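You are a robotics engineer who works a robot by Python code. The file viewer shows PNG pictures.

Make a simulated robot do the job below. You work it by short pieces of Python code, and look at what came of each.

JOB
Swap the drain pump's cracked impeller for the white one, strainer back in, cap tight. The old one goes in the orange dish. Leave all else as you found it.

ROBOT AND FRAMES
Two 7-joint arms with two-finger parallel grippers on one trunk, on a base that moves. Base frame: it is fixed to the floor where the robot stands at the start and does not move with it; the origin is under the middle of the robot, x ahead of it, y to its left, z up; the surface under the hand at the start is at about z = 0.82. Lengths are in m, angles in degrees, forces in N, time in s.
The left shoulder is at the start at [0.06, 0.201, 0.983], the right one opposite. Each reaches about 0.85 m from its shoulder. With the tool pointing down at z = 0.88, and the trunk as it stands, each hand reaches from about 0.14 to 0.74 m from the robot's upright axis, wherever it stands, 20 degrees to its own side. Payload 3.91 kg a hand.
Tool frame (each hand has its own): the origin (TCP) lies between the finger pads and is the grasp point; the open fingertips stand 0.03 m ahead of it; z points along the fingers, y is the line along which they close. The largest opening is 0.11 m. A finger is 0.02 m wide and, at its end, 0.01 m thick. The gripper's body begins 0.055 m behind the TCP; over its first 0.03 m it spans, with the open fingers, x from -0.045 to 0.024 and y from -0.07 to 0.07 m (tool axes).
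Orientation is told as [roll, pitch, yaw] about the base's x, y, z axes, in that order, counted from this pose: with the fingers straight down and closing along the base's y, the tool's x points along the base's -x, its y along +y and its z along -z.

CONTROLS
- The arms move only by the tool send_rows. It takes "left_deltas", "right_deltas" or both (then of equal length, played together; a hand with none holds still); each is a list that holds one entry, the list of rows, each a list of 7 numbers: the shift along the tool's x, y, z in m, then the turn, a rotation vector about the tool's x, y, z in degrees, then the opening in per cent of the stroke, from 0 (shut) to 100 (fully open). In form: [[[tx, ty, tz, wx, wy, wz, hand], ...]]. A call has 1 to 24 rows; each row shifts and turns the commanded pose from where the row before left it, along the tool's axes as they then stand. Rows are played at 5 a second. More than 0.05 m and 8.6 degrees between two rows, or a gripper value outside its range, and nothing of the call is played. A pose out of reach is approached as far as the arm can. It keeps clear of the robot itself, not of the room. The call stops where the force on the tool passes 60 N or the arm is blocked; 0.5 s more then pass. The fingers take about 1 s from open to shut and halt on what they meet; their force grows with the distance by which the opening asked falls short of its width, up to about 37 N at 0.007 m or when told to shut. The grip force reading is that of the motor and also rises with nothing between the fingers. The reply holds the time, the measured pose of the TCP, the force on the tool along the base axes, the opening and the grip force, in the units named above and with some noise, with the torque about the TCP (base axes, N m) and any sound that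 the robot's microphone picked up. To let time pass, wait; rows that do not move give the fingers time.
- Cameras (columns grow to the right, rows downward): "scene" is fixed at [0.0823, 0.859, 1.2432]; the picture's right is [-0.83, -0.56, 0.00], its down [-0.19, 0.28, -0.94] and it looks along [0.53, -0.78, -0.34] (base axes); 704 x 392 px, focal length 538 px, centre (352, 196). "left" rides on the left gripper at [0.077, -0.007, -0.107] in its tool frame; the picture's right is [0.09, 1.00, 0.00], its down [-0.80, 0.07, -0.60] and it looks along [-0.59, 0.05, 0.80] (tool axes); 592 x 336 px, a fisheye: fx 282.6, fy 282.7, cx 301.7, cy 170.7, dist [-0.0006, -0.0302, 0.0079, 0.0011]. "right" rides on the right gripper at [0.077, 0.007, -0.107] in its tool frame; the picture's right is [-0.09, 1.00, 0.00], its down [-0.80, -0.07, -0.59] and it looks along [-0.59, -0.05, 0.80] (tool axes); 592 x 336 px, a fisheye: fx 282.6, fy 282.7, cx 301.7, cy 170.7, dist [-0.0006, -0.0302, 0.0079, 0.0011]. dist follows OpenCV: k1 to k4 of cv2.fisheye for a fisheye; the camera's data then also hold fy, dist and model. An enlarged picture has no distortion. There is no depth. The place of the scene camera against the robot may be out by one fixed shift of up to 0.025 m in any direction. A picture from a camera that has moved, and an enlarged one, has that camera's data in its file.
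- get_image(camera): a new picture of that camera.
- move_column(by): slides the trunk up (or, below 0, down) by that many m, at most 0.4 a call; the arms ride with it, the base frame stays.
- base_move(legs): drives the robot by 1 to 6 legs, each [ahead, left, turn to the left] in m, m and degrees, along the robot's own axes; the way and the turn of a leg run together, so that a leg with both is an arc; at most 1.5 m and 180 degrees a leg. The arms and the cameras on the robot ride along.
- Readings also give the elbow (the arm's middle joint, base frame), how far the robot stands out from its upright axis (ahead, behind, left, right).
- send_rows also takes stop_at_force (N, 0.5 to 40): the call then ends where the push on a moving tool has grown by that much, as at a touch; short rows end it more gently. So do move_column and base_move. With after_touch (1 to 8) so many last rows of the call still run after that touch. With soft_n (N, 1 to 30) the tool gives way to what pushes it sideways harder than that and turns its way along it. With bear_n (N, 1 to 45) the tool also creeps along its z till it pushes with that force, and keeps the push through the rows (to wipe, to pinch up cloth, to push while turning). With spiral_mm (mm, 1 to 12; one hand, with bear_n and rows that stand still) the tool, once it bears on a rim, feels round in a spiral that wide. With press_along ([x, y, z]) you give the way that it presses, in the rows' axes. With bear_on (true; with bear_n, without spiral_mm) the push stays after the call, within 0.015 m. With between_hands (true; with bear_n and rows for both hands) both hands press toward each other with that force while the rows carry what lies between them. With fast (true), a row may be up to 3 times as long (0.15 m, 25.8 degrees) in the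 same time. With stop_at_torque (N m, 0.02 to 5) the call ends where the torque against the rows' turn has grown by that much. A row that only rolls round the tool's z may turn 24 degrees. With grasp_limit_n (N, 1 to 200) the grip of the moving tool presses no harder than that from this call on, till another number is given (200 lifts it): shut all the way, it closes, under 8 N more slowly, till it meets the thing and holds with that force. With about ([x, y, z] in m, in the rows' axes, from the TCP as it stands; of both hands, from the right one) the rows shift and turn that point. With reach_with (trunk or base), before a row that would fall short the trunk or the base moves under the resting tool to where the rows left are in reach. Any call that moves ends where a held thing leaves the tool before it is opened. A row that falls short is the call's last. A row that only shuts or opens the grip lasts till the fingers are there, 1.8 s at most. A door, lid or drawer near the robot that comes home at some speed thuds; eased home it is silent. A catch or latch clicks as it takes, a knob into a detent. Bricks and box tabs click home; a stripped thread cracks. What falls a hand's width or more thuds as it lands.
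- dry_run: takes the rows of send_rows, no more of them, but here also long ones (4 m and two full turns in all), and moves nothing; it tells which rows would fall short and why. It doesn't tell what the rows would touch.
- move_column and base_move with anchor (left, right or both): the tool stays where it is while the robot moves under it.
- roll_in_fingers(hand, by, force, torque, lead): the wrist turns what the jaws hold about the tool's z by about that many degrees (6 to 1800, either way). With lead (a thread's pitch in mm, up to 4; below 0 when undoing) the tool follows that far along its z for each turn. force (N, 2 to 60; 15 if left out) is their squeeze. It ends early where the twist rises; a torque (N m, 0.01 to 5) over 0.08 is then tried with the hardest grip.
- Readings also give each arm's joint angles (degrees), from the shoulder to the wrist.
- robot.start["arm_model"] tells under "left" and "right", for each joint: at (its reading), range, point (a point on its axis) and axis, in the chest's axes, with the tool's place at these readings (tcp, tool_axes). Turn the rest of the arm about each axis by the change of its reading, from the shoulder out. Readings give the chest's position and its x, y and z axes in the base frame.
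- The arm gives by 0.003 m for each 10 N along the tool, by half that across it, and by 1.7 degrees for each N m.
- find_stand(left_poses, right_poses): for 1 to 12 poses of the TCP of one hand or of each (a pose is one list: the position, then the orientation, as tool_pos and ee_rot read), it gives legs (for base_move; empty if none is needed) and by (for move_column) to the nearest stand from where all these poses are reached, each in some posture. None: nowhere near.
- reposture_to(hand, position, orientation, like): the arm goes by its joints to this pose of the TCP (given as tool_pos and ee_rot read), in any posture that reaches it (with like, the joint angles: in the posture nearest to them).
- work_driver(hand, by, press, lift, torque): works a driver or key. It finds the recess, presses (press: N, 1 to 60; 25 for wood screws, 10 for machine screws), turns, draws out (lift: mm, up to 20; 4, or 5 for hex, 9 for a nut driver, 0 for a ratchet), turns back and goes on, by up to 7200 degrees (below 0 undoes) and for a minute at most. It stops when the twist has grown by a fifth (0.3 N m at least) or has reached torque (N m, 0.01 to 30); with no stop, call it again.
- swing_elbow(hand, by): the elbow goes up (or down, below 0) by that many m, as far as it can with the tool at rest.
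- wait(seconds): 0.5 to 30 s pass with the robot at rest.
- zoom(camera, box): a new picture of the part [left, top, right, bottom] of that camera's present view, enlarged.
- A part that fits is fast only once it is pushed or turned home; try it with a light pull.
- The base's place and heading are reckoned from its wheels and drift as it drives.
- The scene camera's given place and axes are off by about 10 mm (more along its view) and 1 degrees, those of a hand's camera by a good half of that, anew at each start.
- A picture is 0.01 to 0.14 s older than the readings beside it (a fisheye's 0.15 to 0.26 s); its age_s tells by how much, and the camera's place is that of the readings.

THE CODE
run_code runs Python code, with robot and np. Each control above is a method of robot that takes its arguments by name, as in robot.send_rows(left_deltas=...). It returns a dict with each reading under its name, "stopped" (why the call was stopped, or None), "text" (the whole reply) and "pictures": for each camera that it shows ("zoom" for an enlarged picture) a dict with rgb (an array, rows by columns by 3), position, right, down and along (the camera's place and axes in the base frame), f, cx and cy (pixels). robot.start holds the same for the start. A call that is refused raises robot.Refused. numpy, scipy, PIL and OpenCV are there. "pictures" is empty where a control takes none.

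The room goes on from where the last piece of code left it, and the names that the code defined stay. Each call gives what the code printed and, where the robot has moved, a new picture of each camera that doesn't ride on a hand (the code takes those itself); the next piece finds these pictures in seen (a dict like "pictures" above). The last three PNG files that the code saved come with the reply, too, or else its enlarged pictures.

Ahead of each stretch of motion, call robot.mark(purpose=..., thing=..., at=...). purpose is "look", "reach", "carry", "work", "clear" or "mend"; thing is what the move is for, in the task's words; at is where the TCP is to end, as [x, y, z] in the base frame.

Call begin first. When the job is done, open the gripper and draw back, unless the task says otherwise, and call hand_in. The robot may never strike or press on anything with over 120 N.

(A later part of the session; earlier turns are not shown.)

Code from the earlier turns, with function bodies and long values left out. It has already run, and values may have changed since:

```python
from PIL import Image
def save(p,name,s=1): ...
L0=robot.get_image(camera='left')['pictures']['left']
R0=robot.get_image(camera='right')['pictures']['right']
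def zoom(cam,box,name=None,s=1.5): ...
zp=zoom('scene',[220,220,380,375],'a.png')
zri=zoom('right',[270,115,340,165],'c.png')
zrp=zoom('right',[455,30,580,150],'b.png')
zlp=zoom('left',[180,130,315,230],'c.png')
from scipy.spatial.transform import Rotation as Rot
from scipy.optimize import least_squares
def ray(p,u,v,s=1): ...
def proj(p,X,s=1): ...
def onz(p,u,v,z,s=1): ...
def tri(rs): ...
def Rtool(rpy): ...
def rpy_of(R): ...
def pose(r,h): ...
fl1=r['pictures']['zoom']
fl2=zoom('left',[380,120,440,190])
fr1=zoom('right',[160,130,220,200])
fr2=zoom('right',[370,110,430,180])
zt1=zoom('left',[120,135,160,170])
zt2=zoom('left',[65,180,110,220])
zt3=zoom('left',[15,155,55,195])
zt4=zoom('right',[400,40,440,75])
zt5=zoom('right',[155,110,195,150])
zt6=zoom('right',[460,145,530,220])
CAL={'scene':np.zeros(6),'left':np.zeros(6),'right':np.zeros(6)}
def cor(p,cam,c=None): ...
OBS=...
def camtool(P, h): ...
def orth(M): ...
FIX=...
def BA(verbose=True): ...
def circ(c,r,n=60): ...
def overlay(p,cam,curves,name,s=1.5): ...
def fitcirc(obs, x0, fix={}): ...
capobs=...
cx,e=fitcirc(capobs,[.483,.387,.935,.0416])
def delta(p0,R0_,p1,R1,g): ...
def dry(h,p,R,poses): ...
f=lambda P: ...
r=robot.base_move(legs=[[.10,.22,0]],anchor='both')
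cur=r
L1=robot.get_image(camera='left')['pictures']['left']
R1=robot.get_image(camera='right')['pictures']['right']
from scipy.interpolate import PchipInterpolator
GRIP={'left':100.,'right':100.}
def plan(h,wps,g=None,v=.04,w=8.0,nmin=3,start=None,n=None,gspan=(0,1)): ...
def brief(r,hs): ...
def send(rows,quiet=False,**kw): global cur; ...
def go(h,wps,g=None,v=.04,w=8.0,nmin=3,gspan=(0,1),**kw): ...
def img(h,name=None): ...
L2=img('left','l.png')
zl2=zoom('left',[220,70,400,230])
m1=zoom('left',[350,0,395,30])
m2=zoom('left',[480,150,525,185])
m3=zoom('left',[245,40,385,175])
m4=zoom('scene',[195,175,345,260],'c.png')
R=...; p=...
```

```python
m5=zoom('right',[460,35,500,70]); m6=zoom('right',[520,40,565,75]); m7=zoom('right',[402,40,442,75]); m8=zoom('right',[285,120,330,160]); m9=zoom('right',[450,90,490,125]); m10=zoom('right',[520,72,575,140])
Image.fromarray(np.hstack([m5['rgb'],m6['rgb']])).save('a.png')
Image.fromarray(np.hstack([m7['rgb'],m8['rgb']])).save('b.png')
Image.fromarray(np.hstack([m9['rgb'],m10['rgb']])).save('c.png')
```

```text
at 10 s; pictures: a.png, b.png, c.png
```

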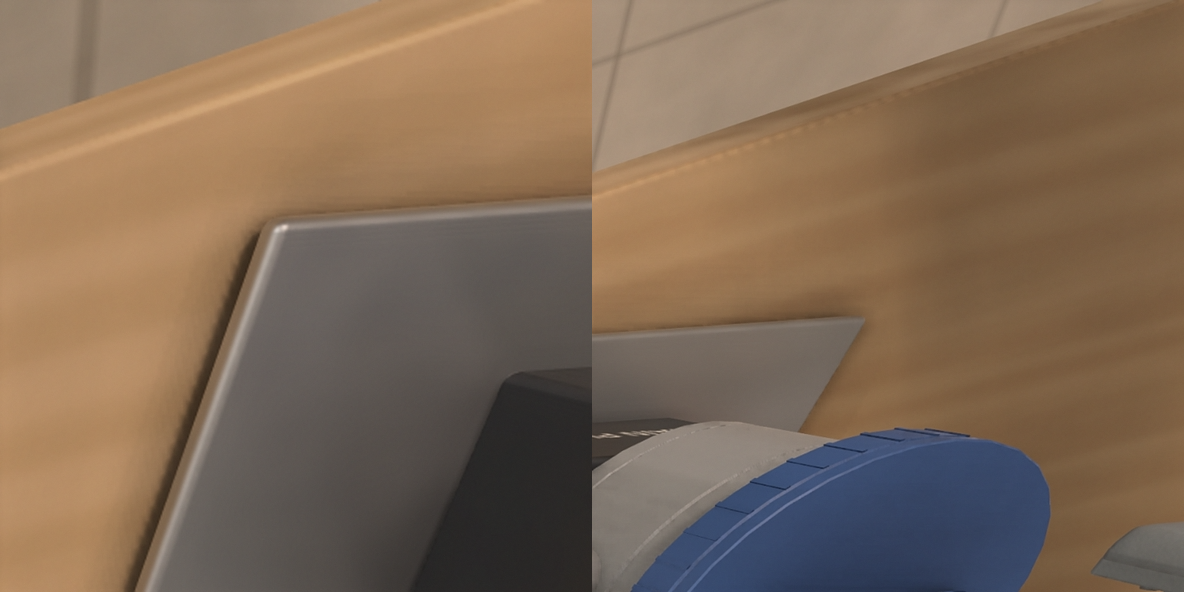

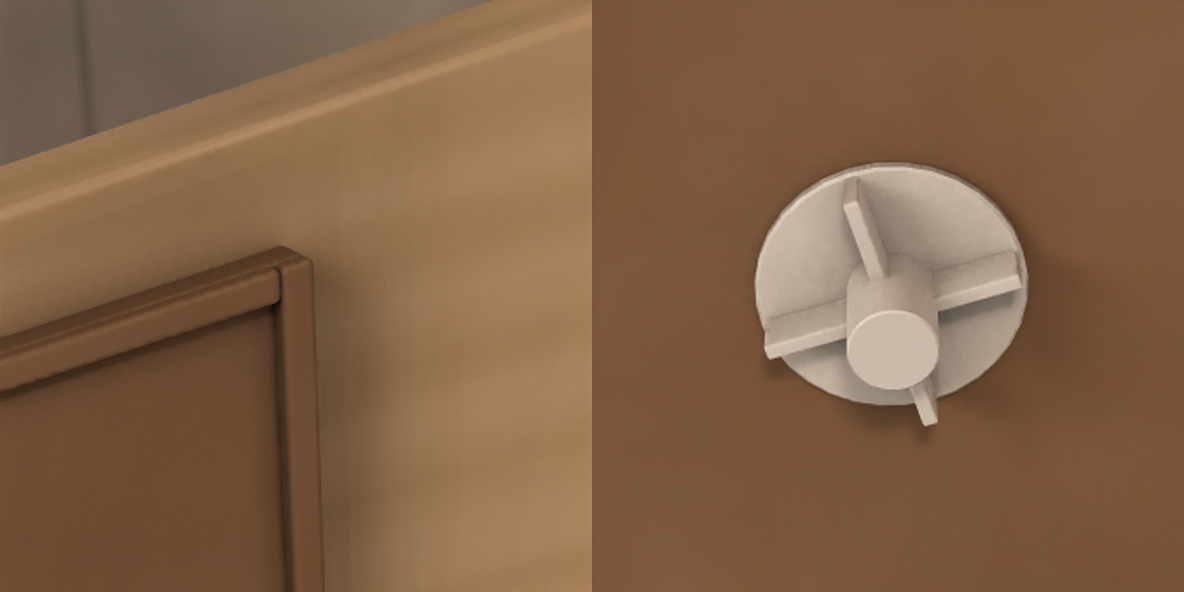

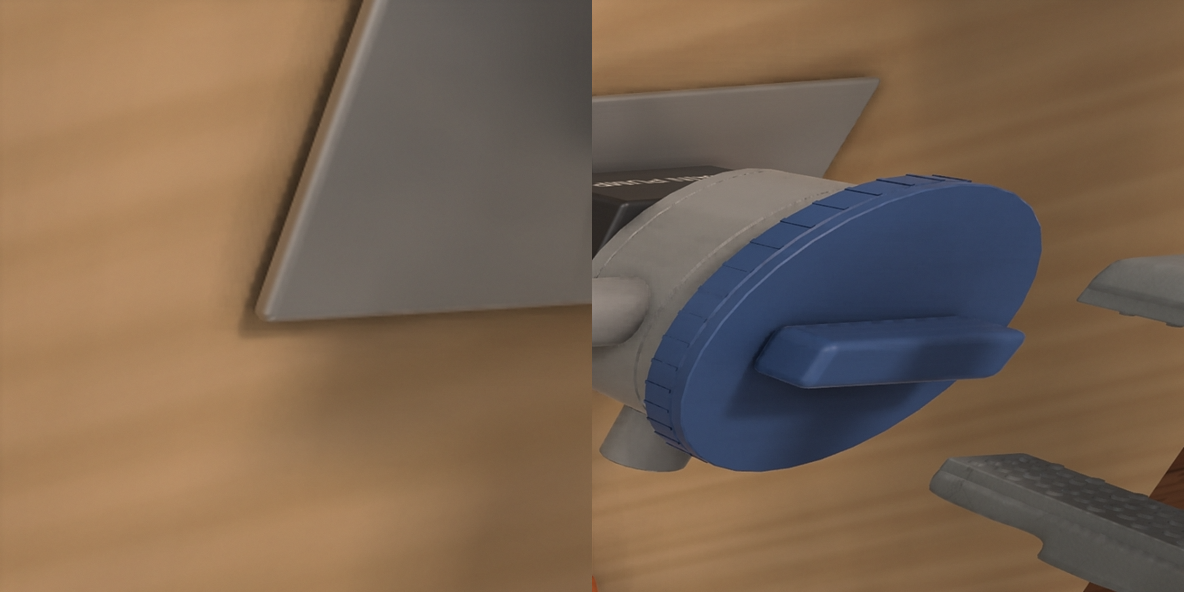

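```python
for P in (L0,R0,zrp,zlp,zri,fl1,fl2,fr1,fr2,zt1,zt2,zt3,zt4,zt5,zt6): P['ep0']=True
OBS.pop('bar',None)
OBS['plFL']+=[('left',m1,299,201,1)]
OBS['plNR']=[OBS['plNR'][0],('right',m5,275,224,1)]
OBS['plNL']+=[('right',m6,865-592,319,1)]
OBS['trNL']+=[('right',m7,313,260,1),('left',zl2,265,683,1.5)]
OBS['imp']+=[('right',m8,892.5-592,349.5,1)]
OBS['trFL']=[('left',m2,905-592,295,1),('scene',m4,83,448,1.5)]
OBS['trFLb']=[('left',m2,860-592,257,1),('scene',m4,85,486,1.5)]
OBS['trNLb']=[('left',zl2,269,656,1.5),('scene',zp,860,236,1.5),('left',zt1,315,268,1),('right',m7,283,245,1)]
# finger corner observations: cam,pic,u,v,s,(hand,pic for pose),opening,(sx,sy)
FIX2=[(c,p,u,v,s,('left',L0) if h=='l' else ('right',R0),.11,ab) for c,p,u,v,s,h,ab in FIX]
FIX2+=[('left',m3,181,570,1.5,('left',L2),.0398,(1,-1)),('left',m3,616,606,1.5,('left',L2),.0398,(1,1)),
('scene',m4,601,318,1.5,('left',L2),.0398,(1,1)),('scene',m4,672,289,1.5,('left',L2),.0398,(-1,1)),('scene',m4,771,374,1.5,('left',L2),.0398,(1,-1)),
('right',m10,949-592,458,1,('left',L2),.0398,(-1,1)),('right',m10,1027-592,453,1,('left',L2),.0398,(1,1)),('right',m10,1076-592,300,1,('left',L2),.0398,(-1,-1))]
CIRC={'cap':([.485,.387,.934,.042],[capobs[0],('left',m3,1.5,[(63,485),(72,405),(120,290),(215,195),(340,146),(440,138),(560,165),(660,222),(735,315),(772,415),(775,490),(762,565),(560,778),(430,804),(300,787),(200,738)]),
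('right',m10,1,[(u-592,v) for u,v in [(1042,235),(1020,198),(975,183),(900,193),(820,228),(745,293),(697,360),(682,420),(705,460),(755,472),(830,455),(900,419),(1025,295)]])])}
DRIFT=np.zeros(3)
def ep(p,D):
    if not p.get('ep0'): return p
    Rz=Rot.from_rotvec([0,0,D[2]]).as_matrix(); q=dict(p); c=np.array([.1,.22,0])
    q['position']=Rz@(p['position']-c)+c+[D[0],D[1],0]
    for k in ('right','down','along'): q[k]=Rz@p[k]
    return q
def BA(verbose=True):
    global DRIFT
    names=list(OBS); cams=['scene','left','right']; cn=list(CIRC)
    X0=[tri([ray(cor(p,c),u,v,s) for c,p,u,v,s in OBS[n]])[0] for n in names]
    x0=np.concatenate([CAL[c] for c in cams]+[[.0093,.0,.0295],DRIFT]+[CIRC[n][0] for n in cn]+X0)
    k=24+4*len(cn)
    def res(x):
        C={c:x[6*i:6*i+6] for i,c in enumerate(cams)}; F=x[18:21]; D=x[21:24]; X=x[k:].reshape(-1,3); o=[]; cache={}
        def cc(c,p):
            if id(p) not in cache: cache[id(p)]=cor(ep(p,D),c,C[c])
            return cache[id(p)]
        def e(c,p,u,v,s,Y,sig):
            oo,d=ray(cc(c,p),u,v,s); w=Y-oo; w/=np.linalg.norm(w); o.extend((d-w)/sig)
        for n,Y in zip(names,X):
            for c,p,u,v,s in OBS[n]: e(c,p,u,v,s,Y,0.004 if n[0]=='k' else 0.002)
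        for c,p,u,v,s,(h,PP),op,(a,b) in FIX2:
            pp,RR=camtool(ep(PP,D),h); e(c,p,u,v,s,pp+RR@((F+[0,op/2,0])*[a,b,1]),0.002)
        for n,y in zip(cn,x[24:k].reshape(-1,4)):
            for c,p,s,uv in CIRC[n][1]:
                q=cc(c,p); dist=np.linalg.norm(q['position']-y[:3])
                for u,v in uv: o.append((np.linalg.norm(onz(q,u,v,y[2],s)[:2]-y[:2])-y[3])/(dist*.003))
        o.extend(C['scene']/[.015,.015,.02,.015,.015,.015])
        for c in cams[1:]: o.extend(C[c]/[.004,.004,.005,.008,.008,.008])
        o.extend((F-[.0095,.0,.0295])/[.001,.0005,.0007]); o.extend(D/[.004,.004,.006])
        return np.array(o)
    s=least_squares(res,x0,loss='soft_l1',x_scale=.001,max_nfev=25)
    for i,c in enumerate(cams): CAL[c]=s.x[6*i:6*i+6]
    DRIFT=s.x[21:24]
    P=dict(zip(names,s.x[k:].reshape(-1,3)))
    for n,y in zip(cn,s.x[24:k].reshape(-1,4)): P[n]=y; CIRC[n]=(y,CIRC[n][1])
    if verbose:
        print('cost',s.cost,'F',s.x[18:21],'drift',DRIFT)
        for c in cams: print(c,CAL[c][:3]*1000,np.degrees(CAL[c][3:]))
        for n in names: print(n,P[n],tri([ray(cor(ep(p,DRIFT),c),u,v,s_) for c,p,u,v,s_ in OBS[n]])[1])
        for n in cn: print(n,P[n],[fitcirc([ob],P[n],{2:P[n][2]}) for ob in CIRC[n][1]])
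    return P
PT=BA()
q=cor(m3,'left')
E=[onz(q,u,v,PT['cap'][2]+.0155,1.5) for u,v in ((376,380),(343,745),(513,385),(453,755))];print(E,np.degrees(np.arctan2(*(E[0]-E[1]+E[2]-E[3])[1::-1])))
```

```text
cost 14.716185266186752 F [0.0097 0.0007 0.0295] drift [ 0.0005  0.0015 -0.0026]
scene [  3.0958   7.0955 -19.9774] [-0.3369  0.1847 -0.824 ]
left [-0.9371 -1.0555 -3.2544] [ 0.3121 -0.762  -0.2085]
right [ 6.5006 -5.5862 -0.8698] [ 0.5056 -0.4552  0.4564]
plNL [0.4353 0.466  0.8261] [0.0003, 0.0004, 0.0007, 0.0004]
plNR [0.4288 0.308  0.8263] [0.0002, 0.0002]
plFL [0.5436 0.4624 0.8251] [0.0003, 0.0003, 0.0002]
moB [0.4557 0.3535 0.828 ] [0.0006, 0.0005, 0.0004]
moT [0.456  0.3534 0.8733] [0.0002, 0.0002]
imp [0.5703 0.041  0.8536] [0.0002, 0.0005, 0.0005, 0.0003]
trNL [0.4468 0.2129 0.8319] [0.0008, 0.0018, 0.0005, 0.0005, 0.0007]
trNR [ 0.529  -0.1657  0.8334] [0.0004, 0.0007, 0.0004]
k1 [ 0.5779 -0.6903  0.7122] [0.0002, 0.0002]
k2 [ 0.577  -0.6873  0.4725] [0.0011, 0.0002, 0.0012]
k3 [ 0.5752 -0.686   0.2348] [0.0008, 0.0004, 0.0012]
trFL [0.7884 0.2858 0.8297] [0.0001, 0.0001]
trFLb [0.7878 0.2863 0.8189] [0.0002, 0.0002]
trNLb [0.4469 0.213  0.821 ] [0.0003, 0.0003, 0.0002, 0.0003]
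cap [0.4861 0.3854 0.9314 0.0429] [(array([0.4865, 0.3852, 0.9314, 0.043 ]), 0.5080046773172494), (array([0.4861, 0.3854, 0.9314, 0.0429]), 0.20366366556161716), (array([0.4857, 0.3852, 0.9314, 0.0429]), 0.5768167273522796)]
[array([0.4798, 0.4073, 0.9469]), array([0.4785, 0.3616, 0.9469]), array([0.4943, 0.4076, 0.9469]), array([0.492 , 0.361 , 0.9469])] 87.7328840884422
at 10 s; pictures: none, as the robot has not moved
```

```python
def now(h):
    p,R=camtool(img(h),h); return np.r_[p,rpy_of(R)]
CMD={'left':np.array([.4823,.3883,1.005,0,0,-91.9]),'right':None}
def go(h,wps,g=None,v=.04,w=8.0,nmin=3,gspan=(0,1),**kw):
    s=now(h)
    r=send({h:plan(h,wps,g,v,w,nmin,start=s,gspan=gspan)},**kw); return r
def grip(h,g,**kw): return send({h:[[0,0,0,0,0,0,g]]},**kw)
PX,PY=.4861,.3854
robot.mark(purpose='reach',thing="drain pump's cap",at=[PX,PY,.964])
go('left',[[PX,PY,.98,0,0,-92],[PX,PY,.964,0,0,-92]],g=26,v=.015)
grip('left',0)
print(now('left'))
zoom('scene',[220,190,380,375],'a.png'); img('left','l.png')
```

```text
t 10.8 stopped: None
  left [0.4868, 0.3869, 0.9653] [0.1, -0.2, -92.3] F [0.7, 0.4, 0.3] T [0.02, 0.0, -0.02] op 0.029 gf 0.2 j7 -60.5
  >> left joints allow a turn about the tool's z of: [150.0, -240.0]
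t 11.6 stopped: None
  left [0.4873, 0.3859, 0.9649] [0.2, 0.1, -92.3] F [1.7, -0.2, -0.1] T [0.04, -0.08, 0.0] op 0.0128 gf 37.2 j7 -60.1
  >> left_mean force: [1.01, -0.06, 0.04]
  >> right_mean force: [0.18, -0.23, 0.11]
  >> left joints allow a turn about the tool's z of: [150.0, -240.0]
[  0.4885   0.387    0.965    0.2568   0.0498 -92.3208]
at 12 s; pictures: scene, a.png, l.png
```

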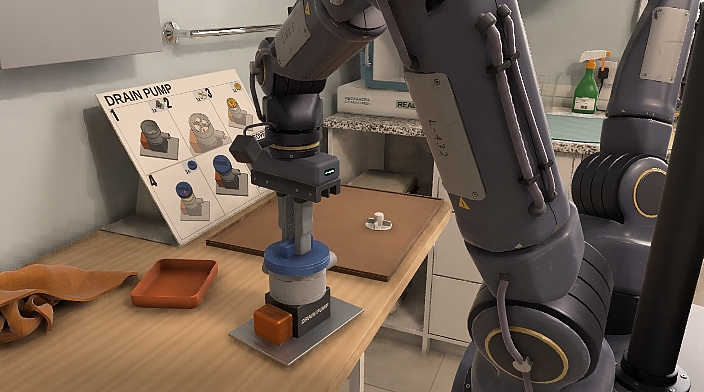

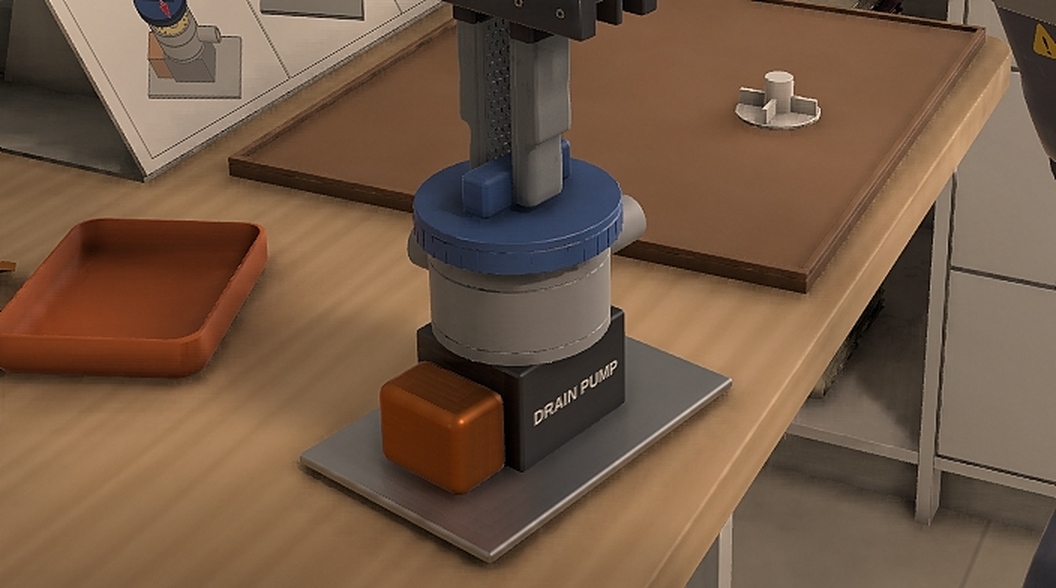

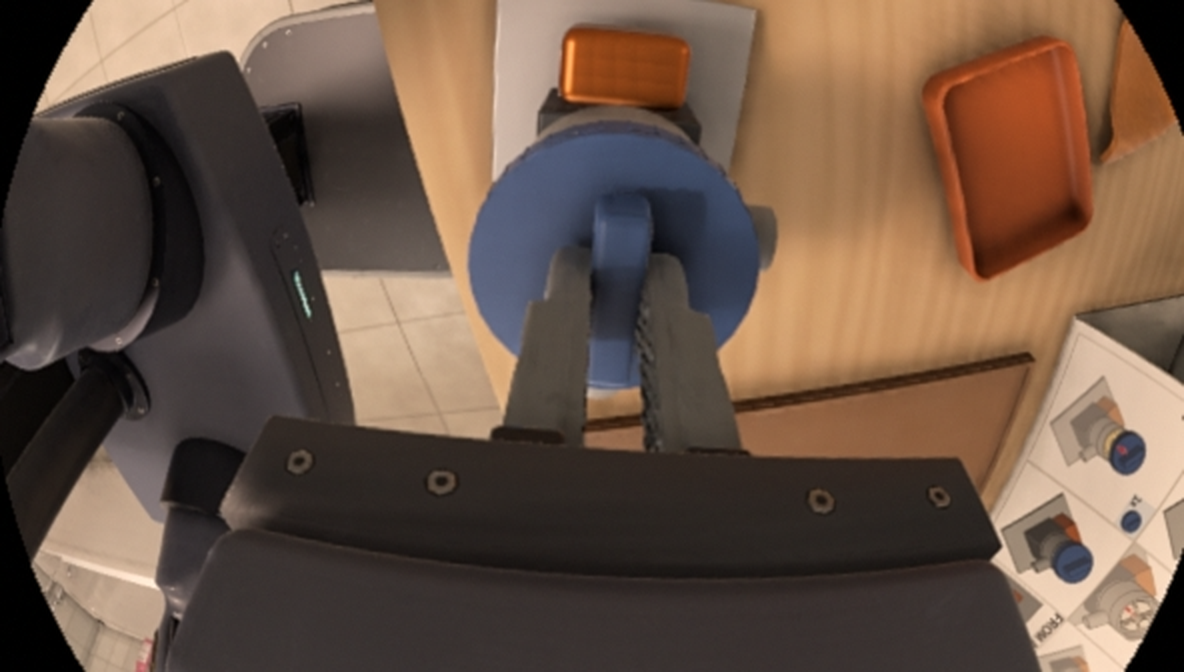

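```python
g1=zoom('left',[225,50,400,205])
p,R=camtool(g1,'left')
overlay(g1,'left',[p+circ([0,0,.0335],.0429)@R.T],'a.png')
```

```text
at 12 s; pictures: a.png
```

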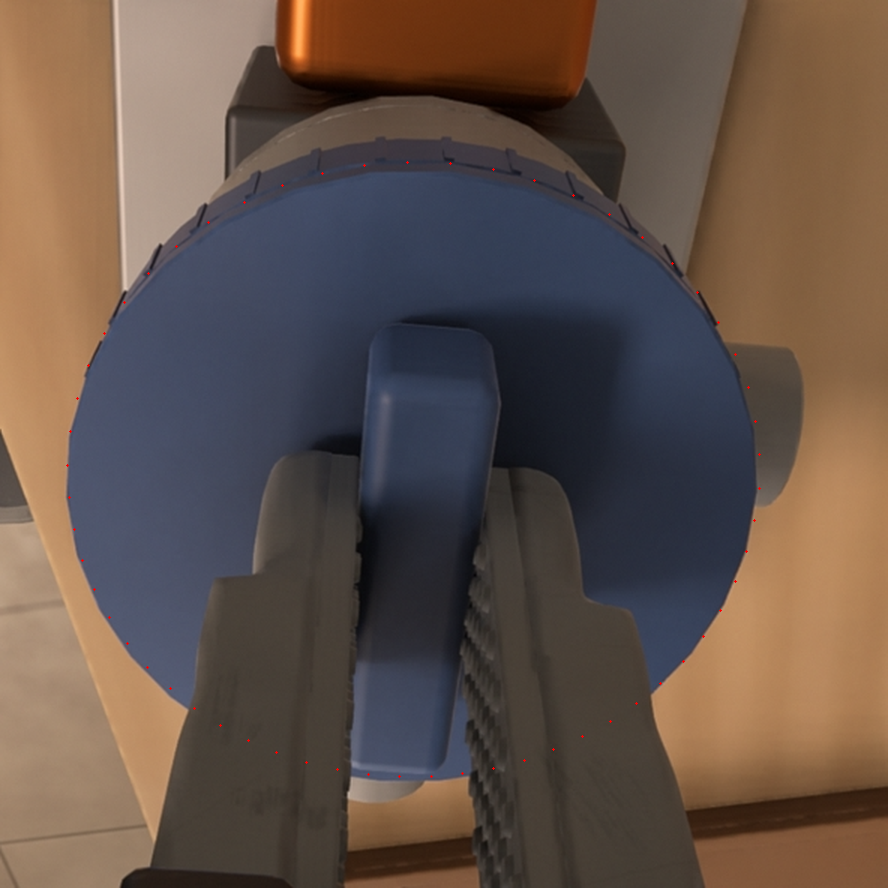

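```python
robot.mark(purpose='work',thing="drain pump's cap",at=[.487,.386,.967])
before=zoom('scene',[220,190,380,375])
r=send({'left':[[0,0,-.003*a/360,0,0,-a,0] for a in (2,4,6,7,8,8)]},about=[-.0006,0,0])
after=zoom('scene',[220,190,380,375],'a.png')
Image.fromarray(((before['rgb'].astype(int)+after['rgb'])//2).astype('uint8')).resize((1056,588)).save('b.png')
```

```text
t 13.3 stopped: None
  left [0.4868, 0.3857, 0.9652] [0.3, 0.1, -56.9] F [4.9, 1.6, 2.6] T [0.06, 0.01, -0.03] op 0.0128 gf 37.1 j7 -25.5
  >> left joints allow a turn about the tool's z of: [150.0, -200.0]
at 13 s; pictures: scene, a.png, b.png
```

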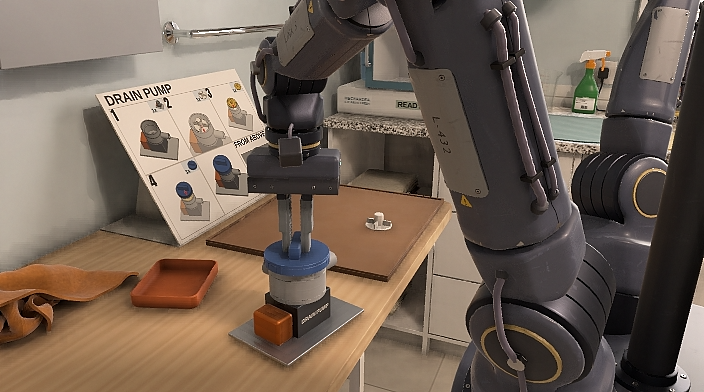

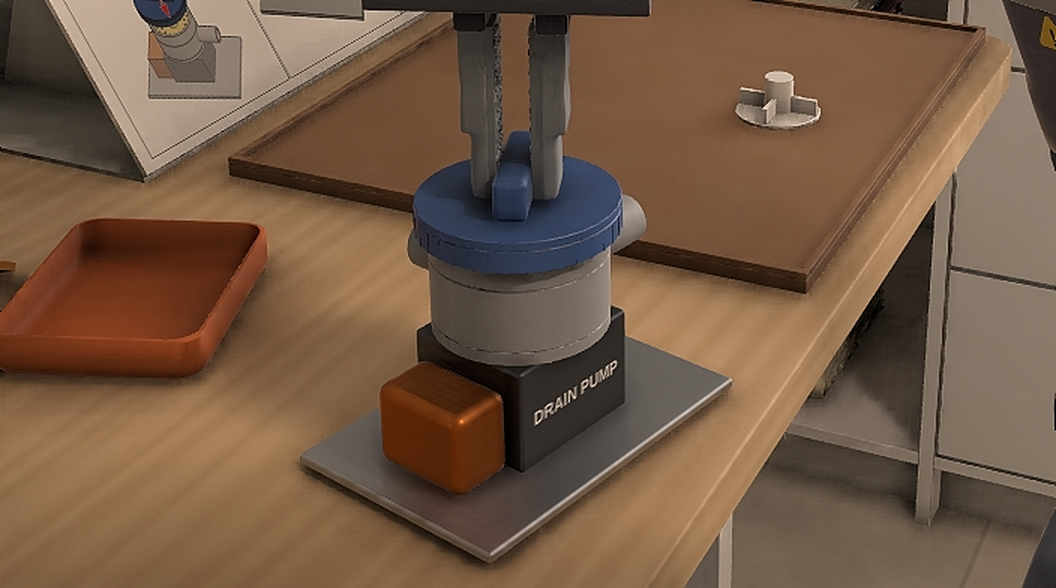

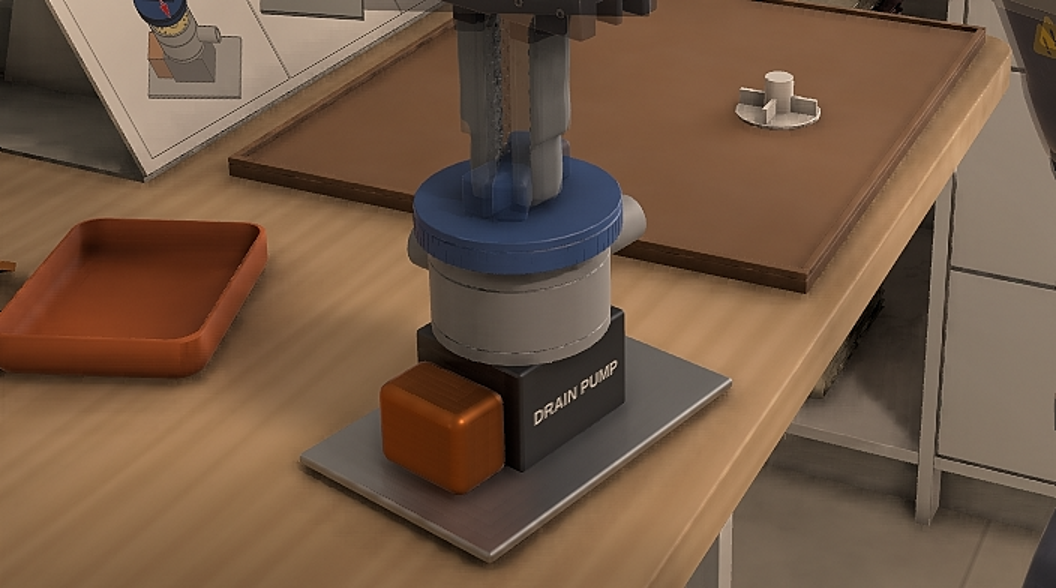

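```python
angs=[8,14,18,18,18,18,18,18,18,18,16,10]
try:
    r=send({'left':[[0,0,-.006*a/360,0,0,-a,0] for a in angs]})
except robot.Refused as e:
    print(e)
    r=send({'left':[[0,0,-.006*8/360,0,0,-8,0] for a in range(24)]})
after=zoom('scene',[220,190,380,375],'a.png')
```

```text
t 16.0 stopped: None
  left [0.486, 0.384, 0.9667] [0.0, 0.3, 134.9] F [4.5, -6.0, -4.9] T [0.05, -0.07, -0.02] op 0.0128 gf 36.7 j7 161.6
  >> left joints allow a turn about the tool's z of: [340.0, -10.0]
at 16 s; pictures: scene, a.png
```

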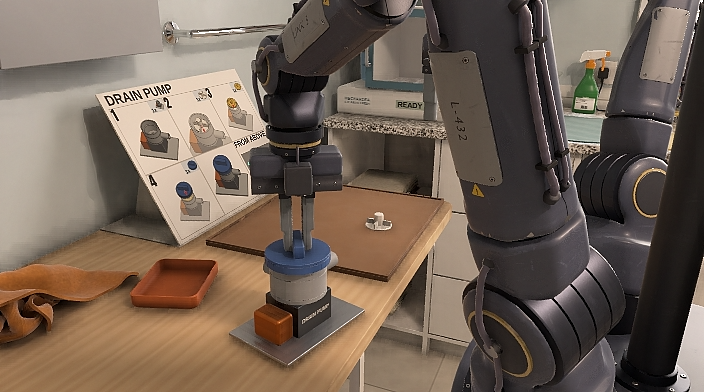

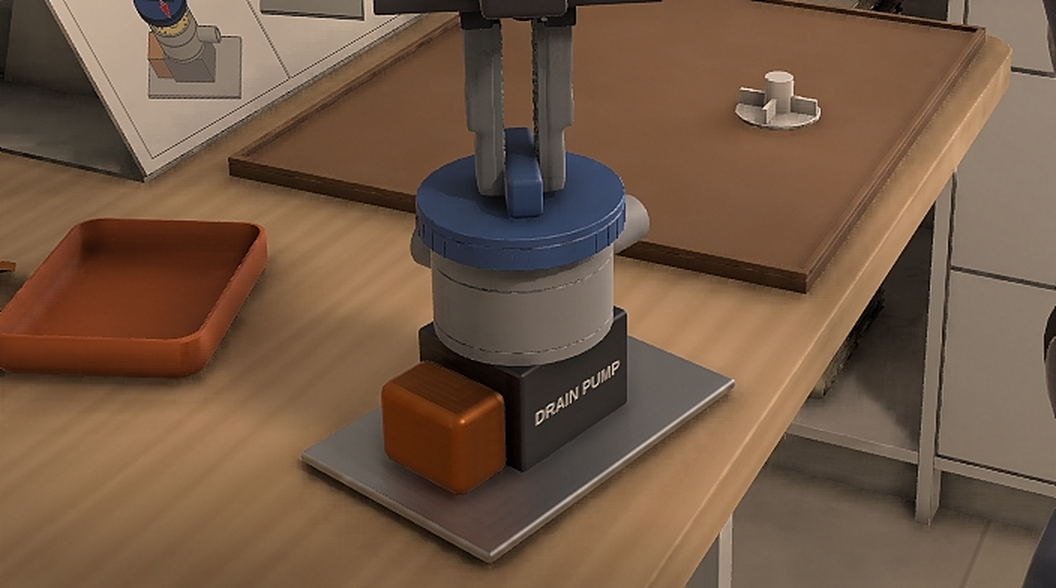

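```python
robot.mark(purpose='work',thing="drain pump's cap",at=[.486,.384,.967])
grip('left',60)
p,R=pose(cur,'left'); d=R.T@np.array([.0002,-.0004,0])
rows=[[d[0],d[1],0,0,0,8,60]]+[[0,0,.0015/9,0,0,a,60] for a in (16,22,22,22,22,22,22,16,8)]
send({'left':rows})
grip('left',0)
g2=zoom('left',[225,50,400,205])
p,R=camtool(g2,'left'); print(p)
overlay(g2,'left',[p+circ([0,0,.0335],.0429)@R.T],'a.png')
```

```text
t 17.9 stopped: None
  left [0.4873, 0.3838, 0.9675] [0.1, -0.2, 135.3] F [0.6, 0.0, 0.2] T [-0.01, 0.02, 0.0] op 0.0667 gf 0.0 j7 161.8
  >> left_mean force: [0.94, -0.26, -0.37]
  >> right_mean force: [0.08, -0.07, -0.25]
  >> left joints allow a turn about the tool's z of: [340.0, -10.0]
t 20.4 stopped: None
  left [0.4846, 0.3865, 0.9663] [0.1, -0.2, -45.5] F [0.3, 0.2, 0.3] T [0.01, 0.0, -0.01] op 0.0667 gf 0.0 j7 -15.3
  >> left joints allow a turn about the tool's z of: [160.0, -190.0]
t 21.5 stopped: None
  left [0.4847, 0.3861, 0.966] [-0.1, -0.1, -45.6] F [0.0, -0.6, 0.8] T [-0.04, -0.05, -0.01] op 0.0128 gf 36.9 j7 -15.4
  >> left_mean force: [-0.11, 0.06, 0.13]
  >> right_mean force: [-0.27, -0.13, -0.03]
  >> left joints allow a turn about the tool's z of: [160.0, -190.0]
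[0.4855 0.385  0.9658]
at 22 s; pictures: scene, a.png
```

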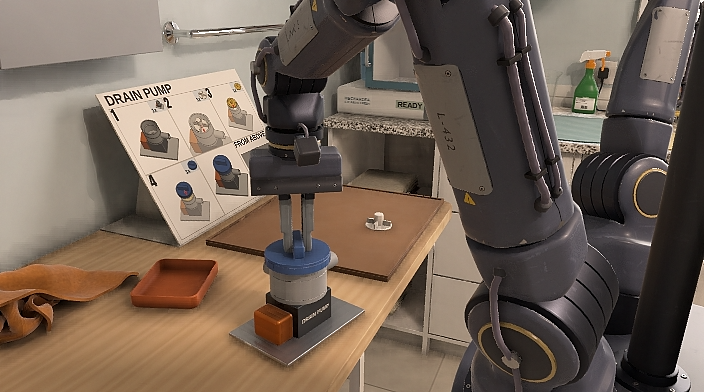

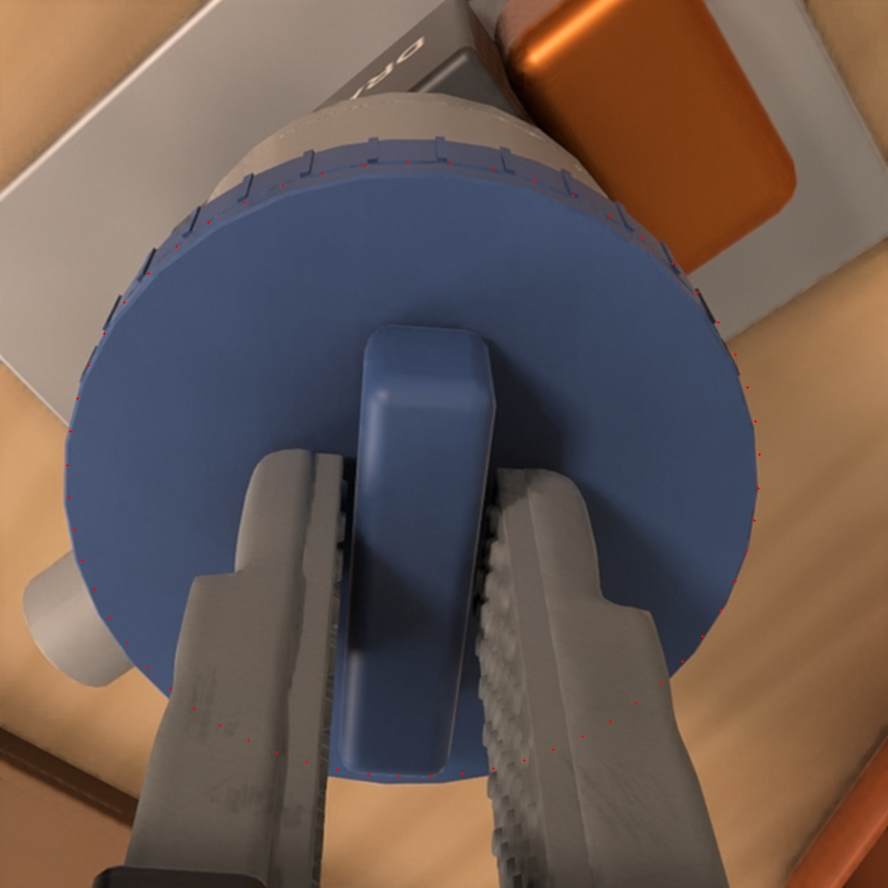

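```python
angs=[8,14,18,18,18,18,18,18,18,18,14]
r=send({'left':[[0,0,-.006*a/360,0,0,-a,0] for a in angs]},about=[-.001,0,0])
after=zoom('scene',[220,190,380,375],'a.png')
```

```text
t 24.3 stopped: None
  left [0.4863, 0.3834, 0.9676] [0.2, -0.1, 135.1] F [-2.1, -3.0, -4.1] T [0.01, -0.05, -0.06] op 0.0128 gf 36.7 j7 161.1
  >> left joints allow a turn about the tool's z of: [340.0, -10.0]
at 24 s; pictures: scene, a.png
```

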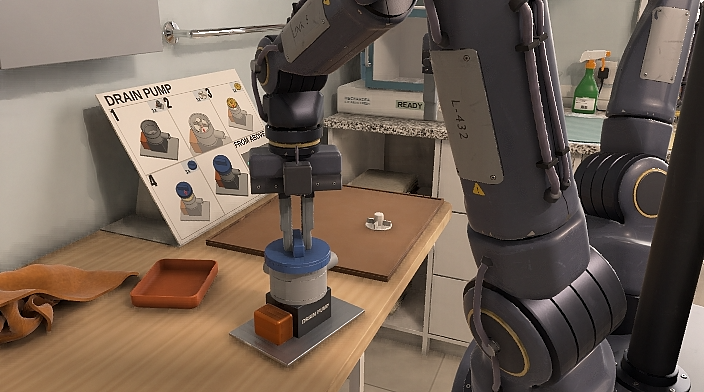

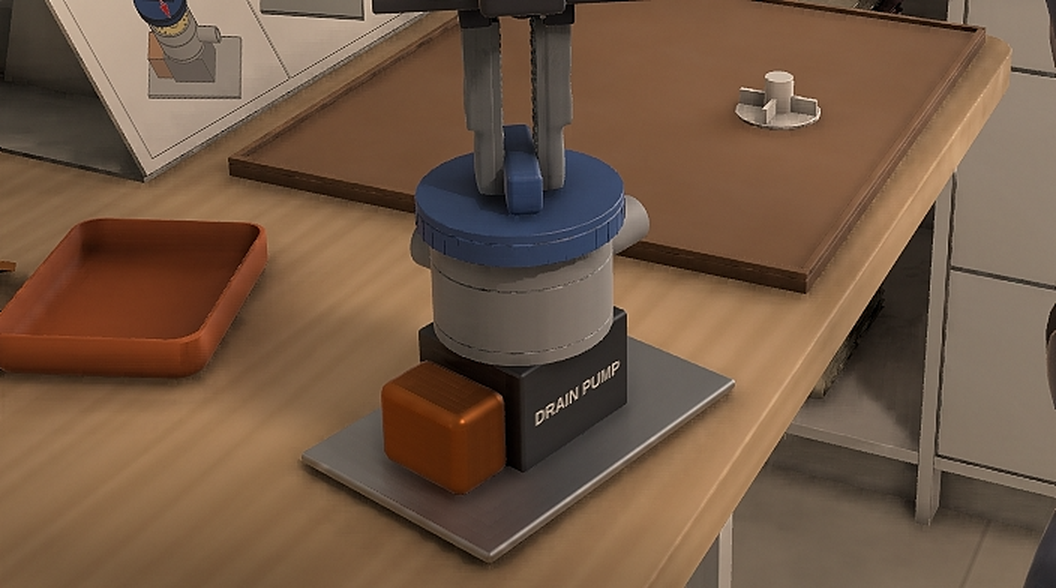

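```python
def rewind(sign,dz,about):
    grip('left',60)
    send({'left':[[0,0,dz/10,0,0,sign*a,60] for a in (8,16,22,22,22,22,22,22,16,8)]},about=about,quiet=True)
    grip('left',0)
rewind(1,.0013,[-.0006,0,0])
r=send({'left':[[0,0,-.006*a/360,0,0,-a,0] for a in angs]},about=[-.0006,0,0])
after=zoom('scene',[220,190,380,375],'a.png')
```

```text
t 26.1 stopped: None
  left [0.486, 0.3831, 0.9672] [0.0, -0.1, 135.3] F [-0.5, 0.2, 0.8] T [-0.03, 0.0, 0.05] op 0.0663 gf 0.1 j7 161.5
  >> left_mean force: [0.6, -0.34, -0.93]
  >> right_mean force: [-0.13, 0.03, -0.04]
  >> left joints allow a turn about the tool's z of: [340.0, -10.0]
t 29.7 stopped: None
  left [0.4875, 0.3842, 0.97] [-0.1, 0.1, -45.5] F [2.5, 0.4, -0.2] T [0.01, -0.02, -0.01] op 0.013 gf 37.5 j7 -15.6
  >> left_mean force: [0.14, 0.02, -0.04]
  >> right_mean force: [-0.08, -0.05, -0.18]
  >> left joints allow a turn about the tool's z of: [160.0, -190.0]
t 32.3 stopped: None
  left [0.4864, 0.3854, 0.9702] [0.2, 0.1, 134.6] F [-3.7, 1.9, -3.6] T [-0.03, -0.07, -0.05] op 0.013 gf 37.3 j7 160.1
  >> left joints allow a turn about the tool's z of: [340.0, -10.0]
at 32 s; pictures: scene, a.png
```

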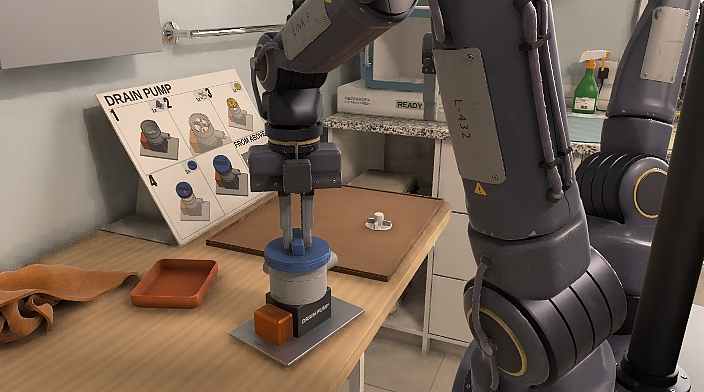

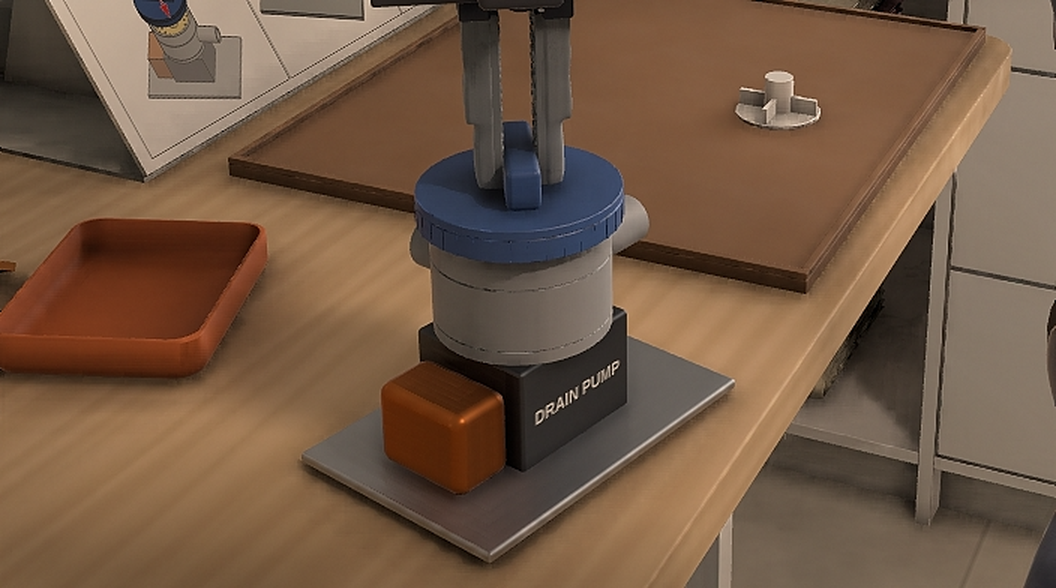

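```python
rewind(1,.0013,[-.0006,0,0])
r=send({'left':[[0,0,-.006*a/360,0,0,-a,0] for a in angs]},about=[-.0006,0,0])
after=zoom('scene',[220,190,380,375],'a.png')
zoom('scene',[255,225,345,285],'b.png');
```

```text
t 34.2 stopped: None
  left [0.4862, 0.385, 0.9698] [0.1, 0.1, 135.4] F [0.2, -0.3, 0.6] T [-0.03, -0.01, -0.02] op 0.0661 gf 0.1 j7 160.8
  >> left_mean force: [-0.38, 0.57, -0.12]
  >> right_mean force: [-0.11, -0.02, -0.04]
  >> left joints allow a turn about the tool's z of: [340.0, -10.0]
t 37.5 stopped: None
  left [0.4867, 0.3845, 0.9698] [0.0, -0.1, -45.2] F [-2.0, -1.7, -0.6] T [-0.02, -0.01, -0.01] op 0.0131 gf 37.0 j7 -16.1
  >> left_mean force: [-0.56, -0.43, 0.16]
  >> right_mean force: [0.12, -0.16, 0.02]
  >> left joints allow a turn about the tool's z of: [160.0, -190.0]
t 40.1 stopped: None
  left [0.4865, 0.385, 0.9732] [0.0, -0.3, 134.9] F [-2.7, 0.3, -1.0] T [0.01, 0.13, 0.05] op 0.0131 gf 36.7 j7 160.1
  >> left joints allow a turn about the tool's z of: [340.0, -10.0]
at 40 s; pictures: scene, a.png, b.png
```

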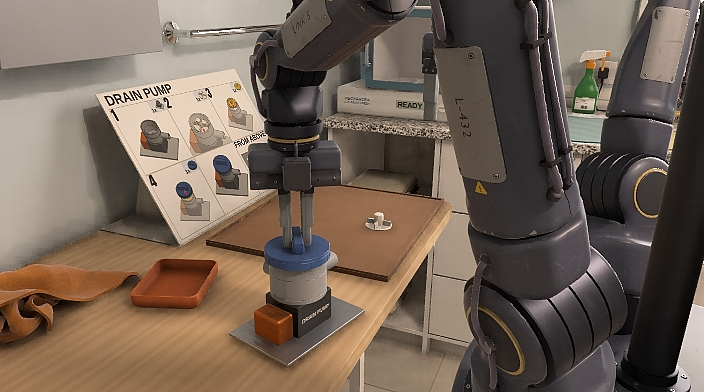

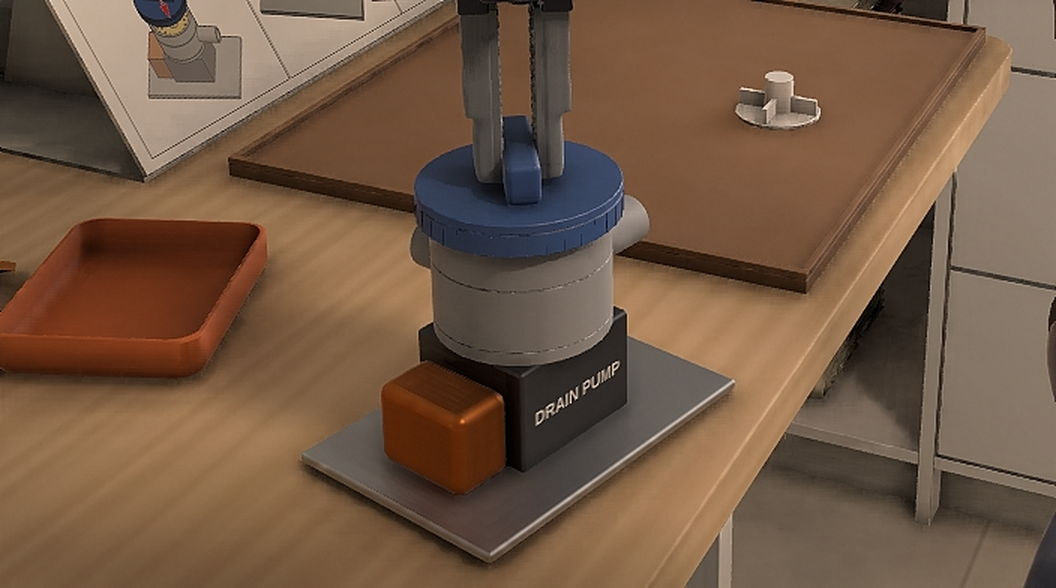

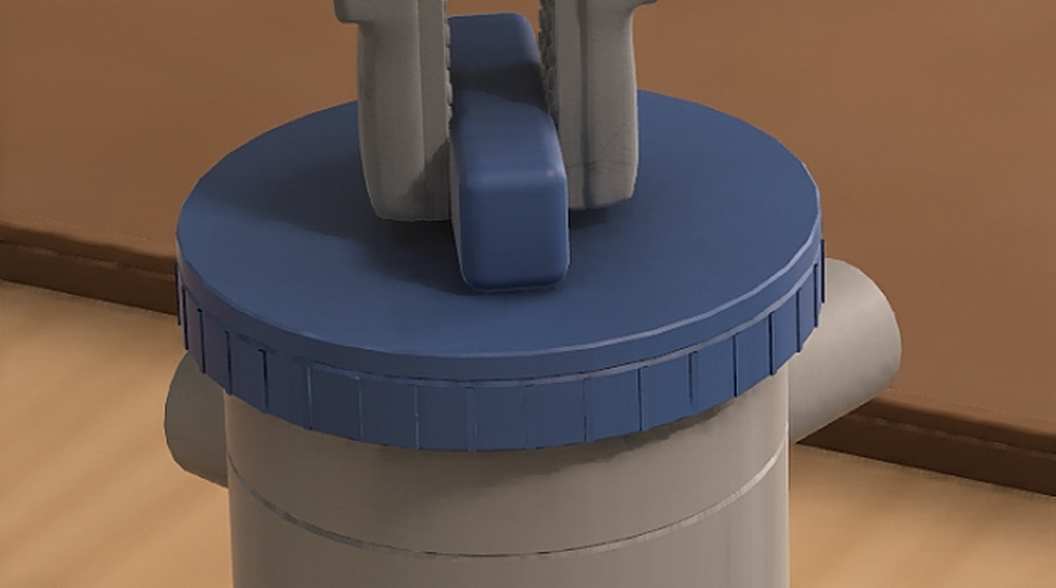

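```python
CAPP=np.array([.455,.555])
robot.mark(purpose='carry',thing="drain pump's cap",at=[*CAPP,.868])
r=send({'left':[[0,0,-.005,0,0,0,0]]*3},stop_at_force=6)
if not r['stopped']:
    go('left',[[.4865,.387,1.01,0,0,134],[.475,.45,1.015,0,0,130],[CAPP[0]+.002,CAPP[1]-.012,.97,0,0,125],[*CAPP,.878,0,0,125]],v=.035)
    r=send({'left':[[0,0,.002,0,0,0,0]]*9},stop_at_force=3)
    zoom('scene',[120,290,280,392],'a.png')
s1=zoom('scene',[255,225,345,285],'b.png'); r1=zoom('right',[520,72,575,140],'c.png')
```

```text
t 41.1 stopped: None
  left [0.4872, 0.3835, 0.9875] [-0.3, 0.2, 134.7] F [-0.1, -0.4, -0.6] T [-0.01, -0.02, -0.01] op 0.0131 gf 37.0 j7 159.9
  >> left joints allow a turn about the tool's z of: [340.0, -10.0]
t 44.3 stopped: None
  left [0.4543, 0.5562, 0.8782] [0.0, 0.1, 125.2] F [-0.1, 0.3, -0.5] T [0.01, 0.0, 0.0] op 0.0131 gf 36.9 j7 118.4
  >> left joints allow a turn about the tool's z of: [300.0, -130.0]
t 46.4 stopped: stopped in row 8 (left hand): the force on the tool changed by as much as was asked; the commanded pose now lies on the row's line, as far along as the tool got
  left [0.4565, 0.5563, 0.8671] [0.1, 0.1, 125.2] F [-0.2, -0.8, 0.2] T [0.0, 0.04, 0.01] op 0.0131 gf 36.7 j7 118.0
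  >> left joints allow a turn about the tool's z of: [300.0, -130.0]
  >> stopped in row 8 (left hand): the force on the tool changed by as much as was asked; the commanded pose now lies on the row's line, as far along as the tool got
at 46 s; pictures: scene, a.png, b.png, c.png
```

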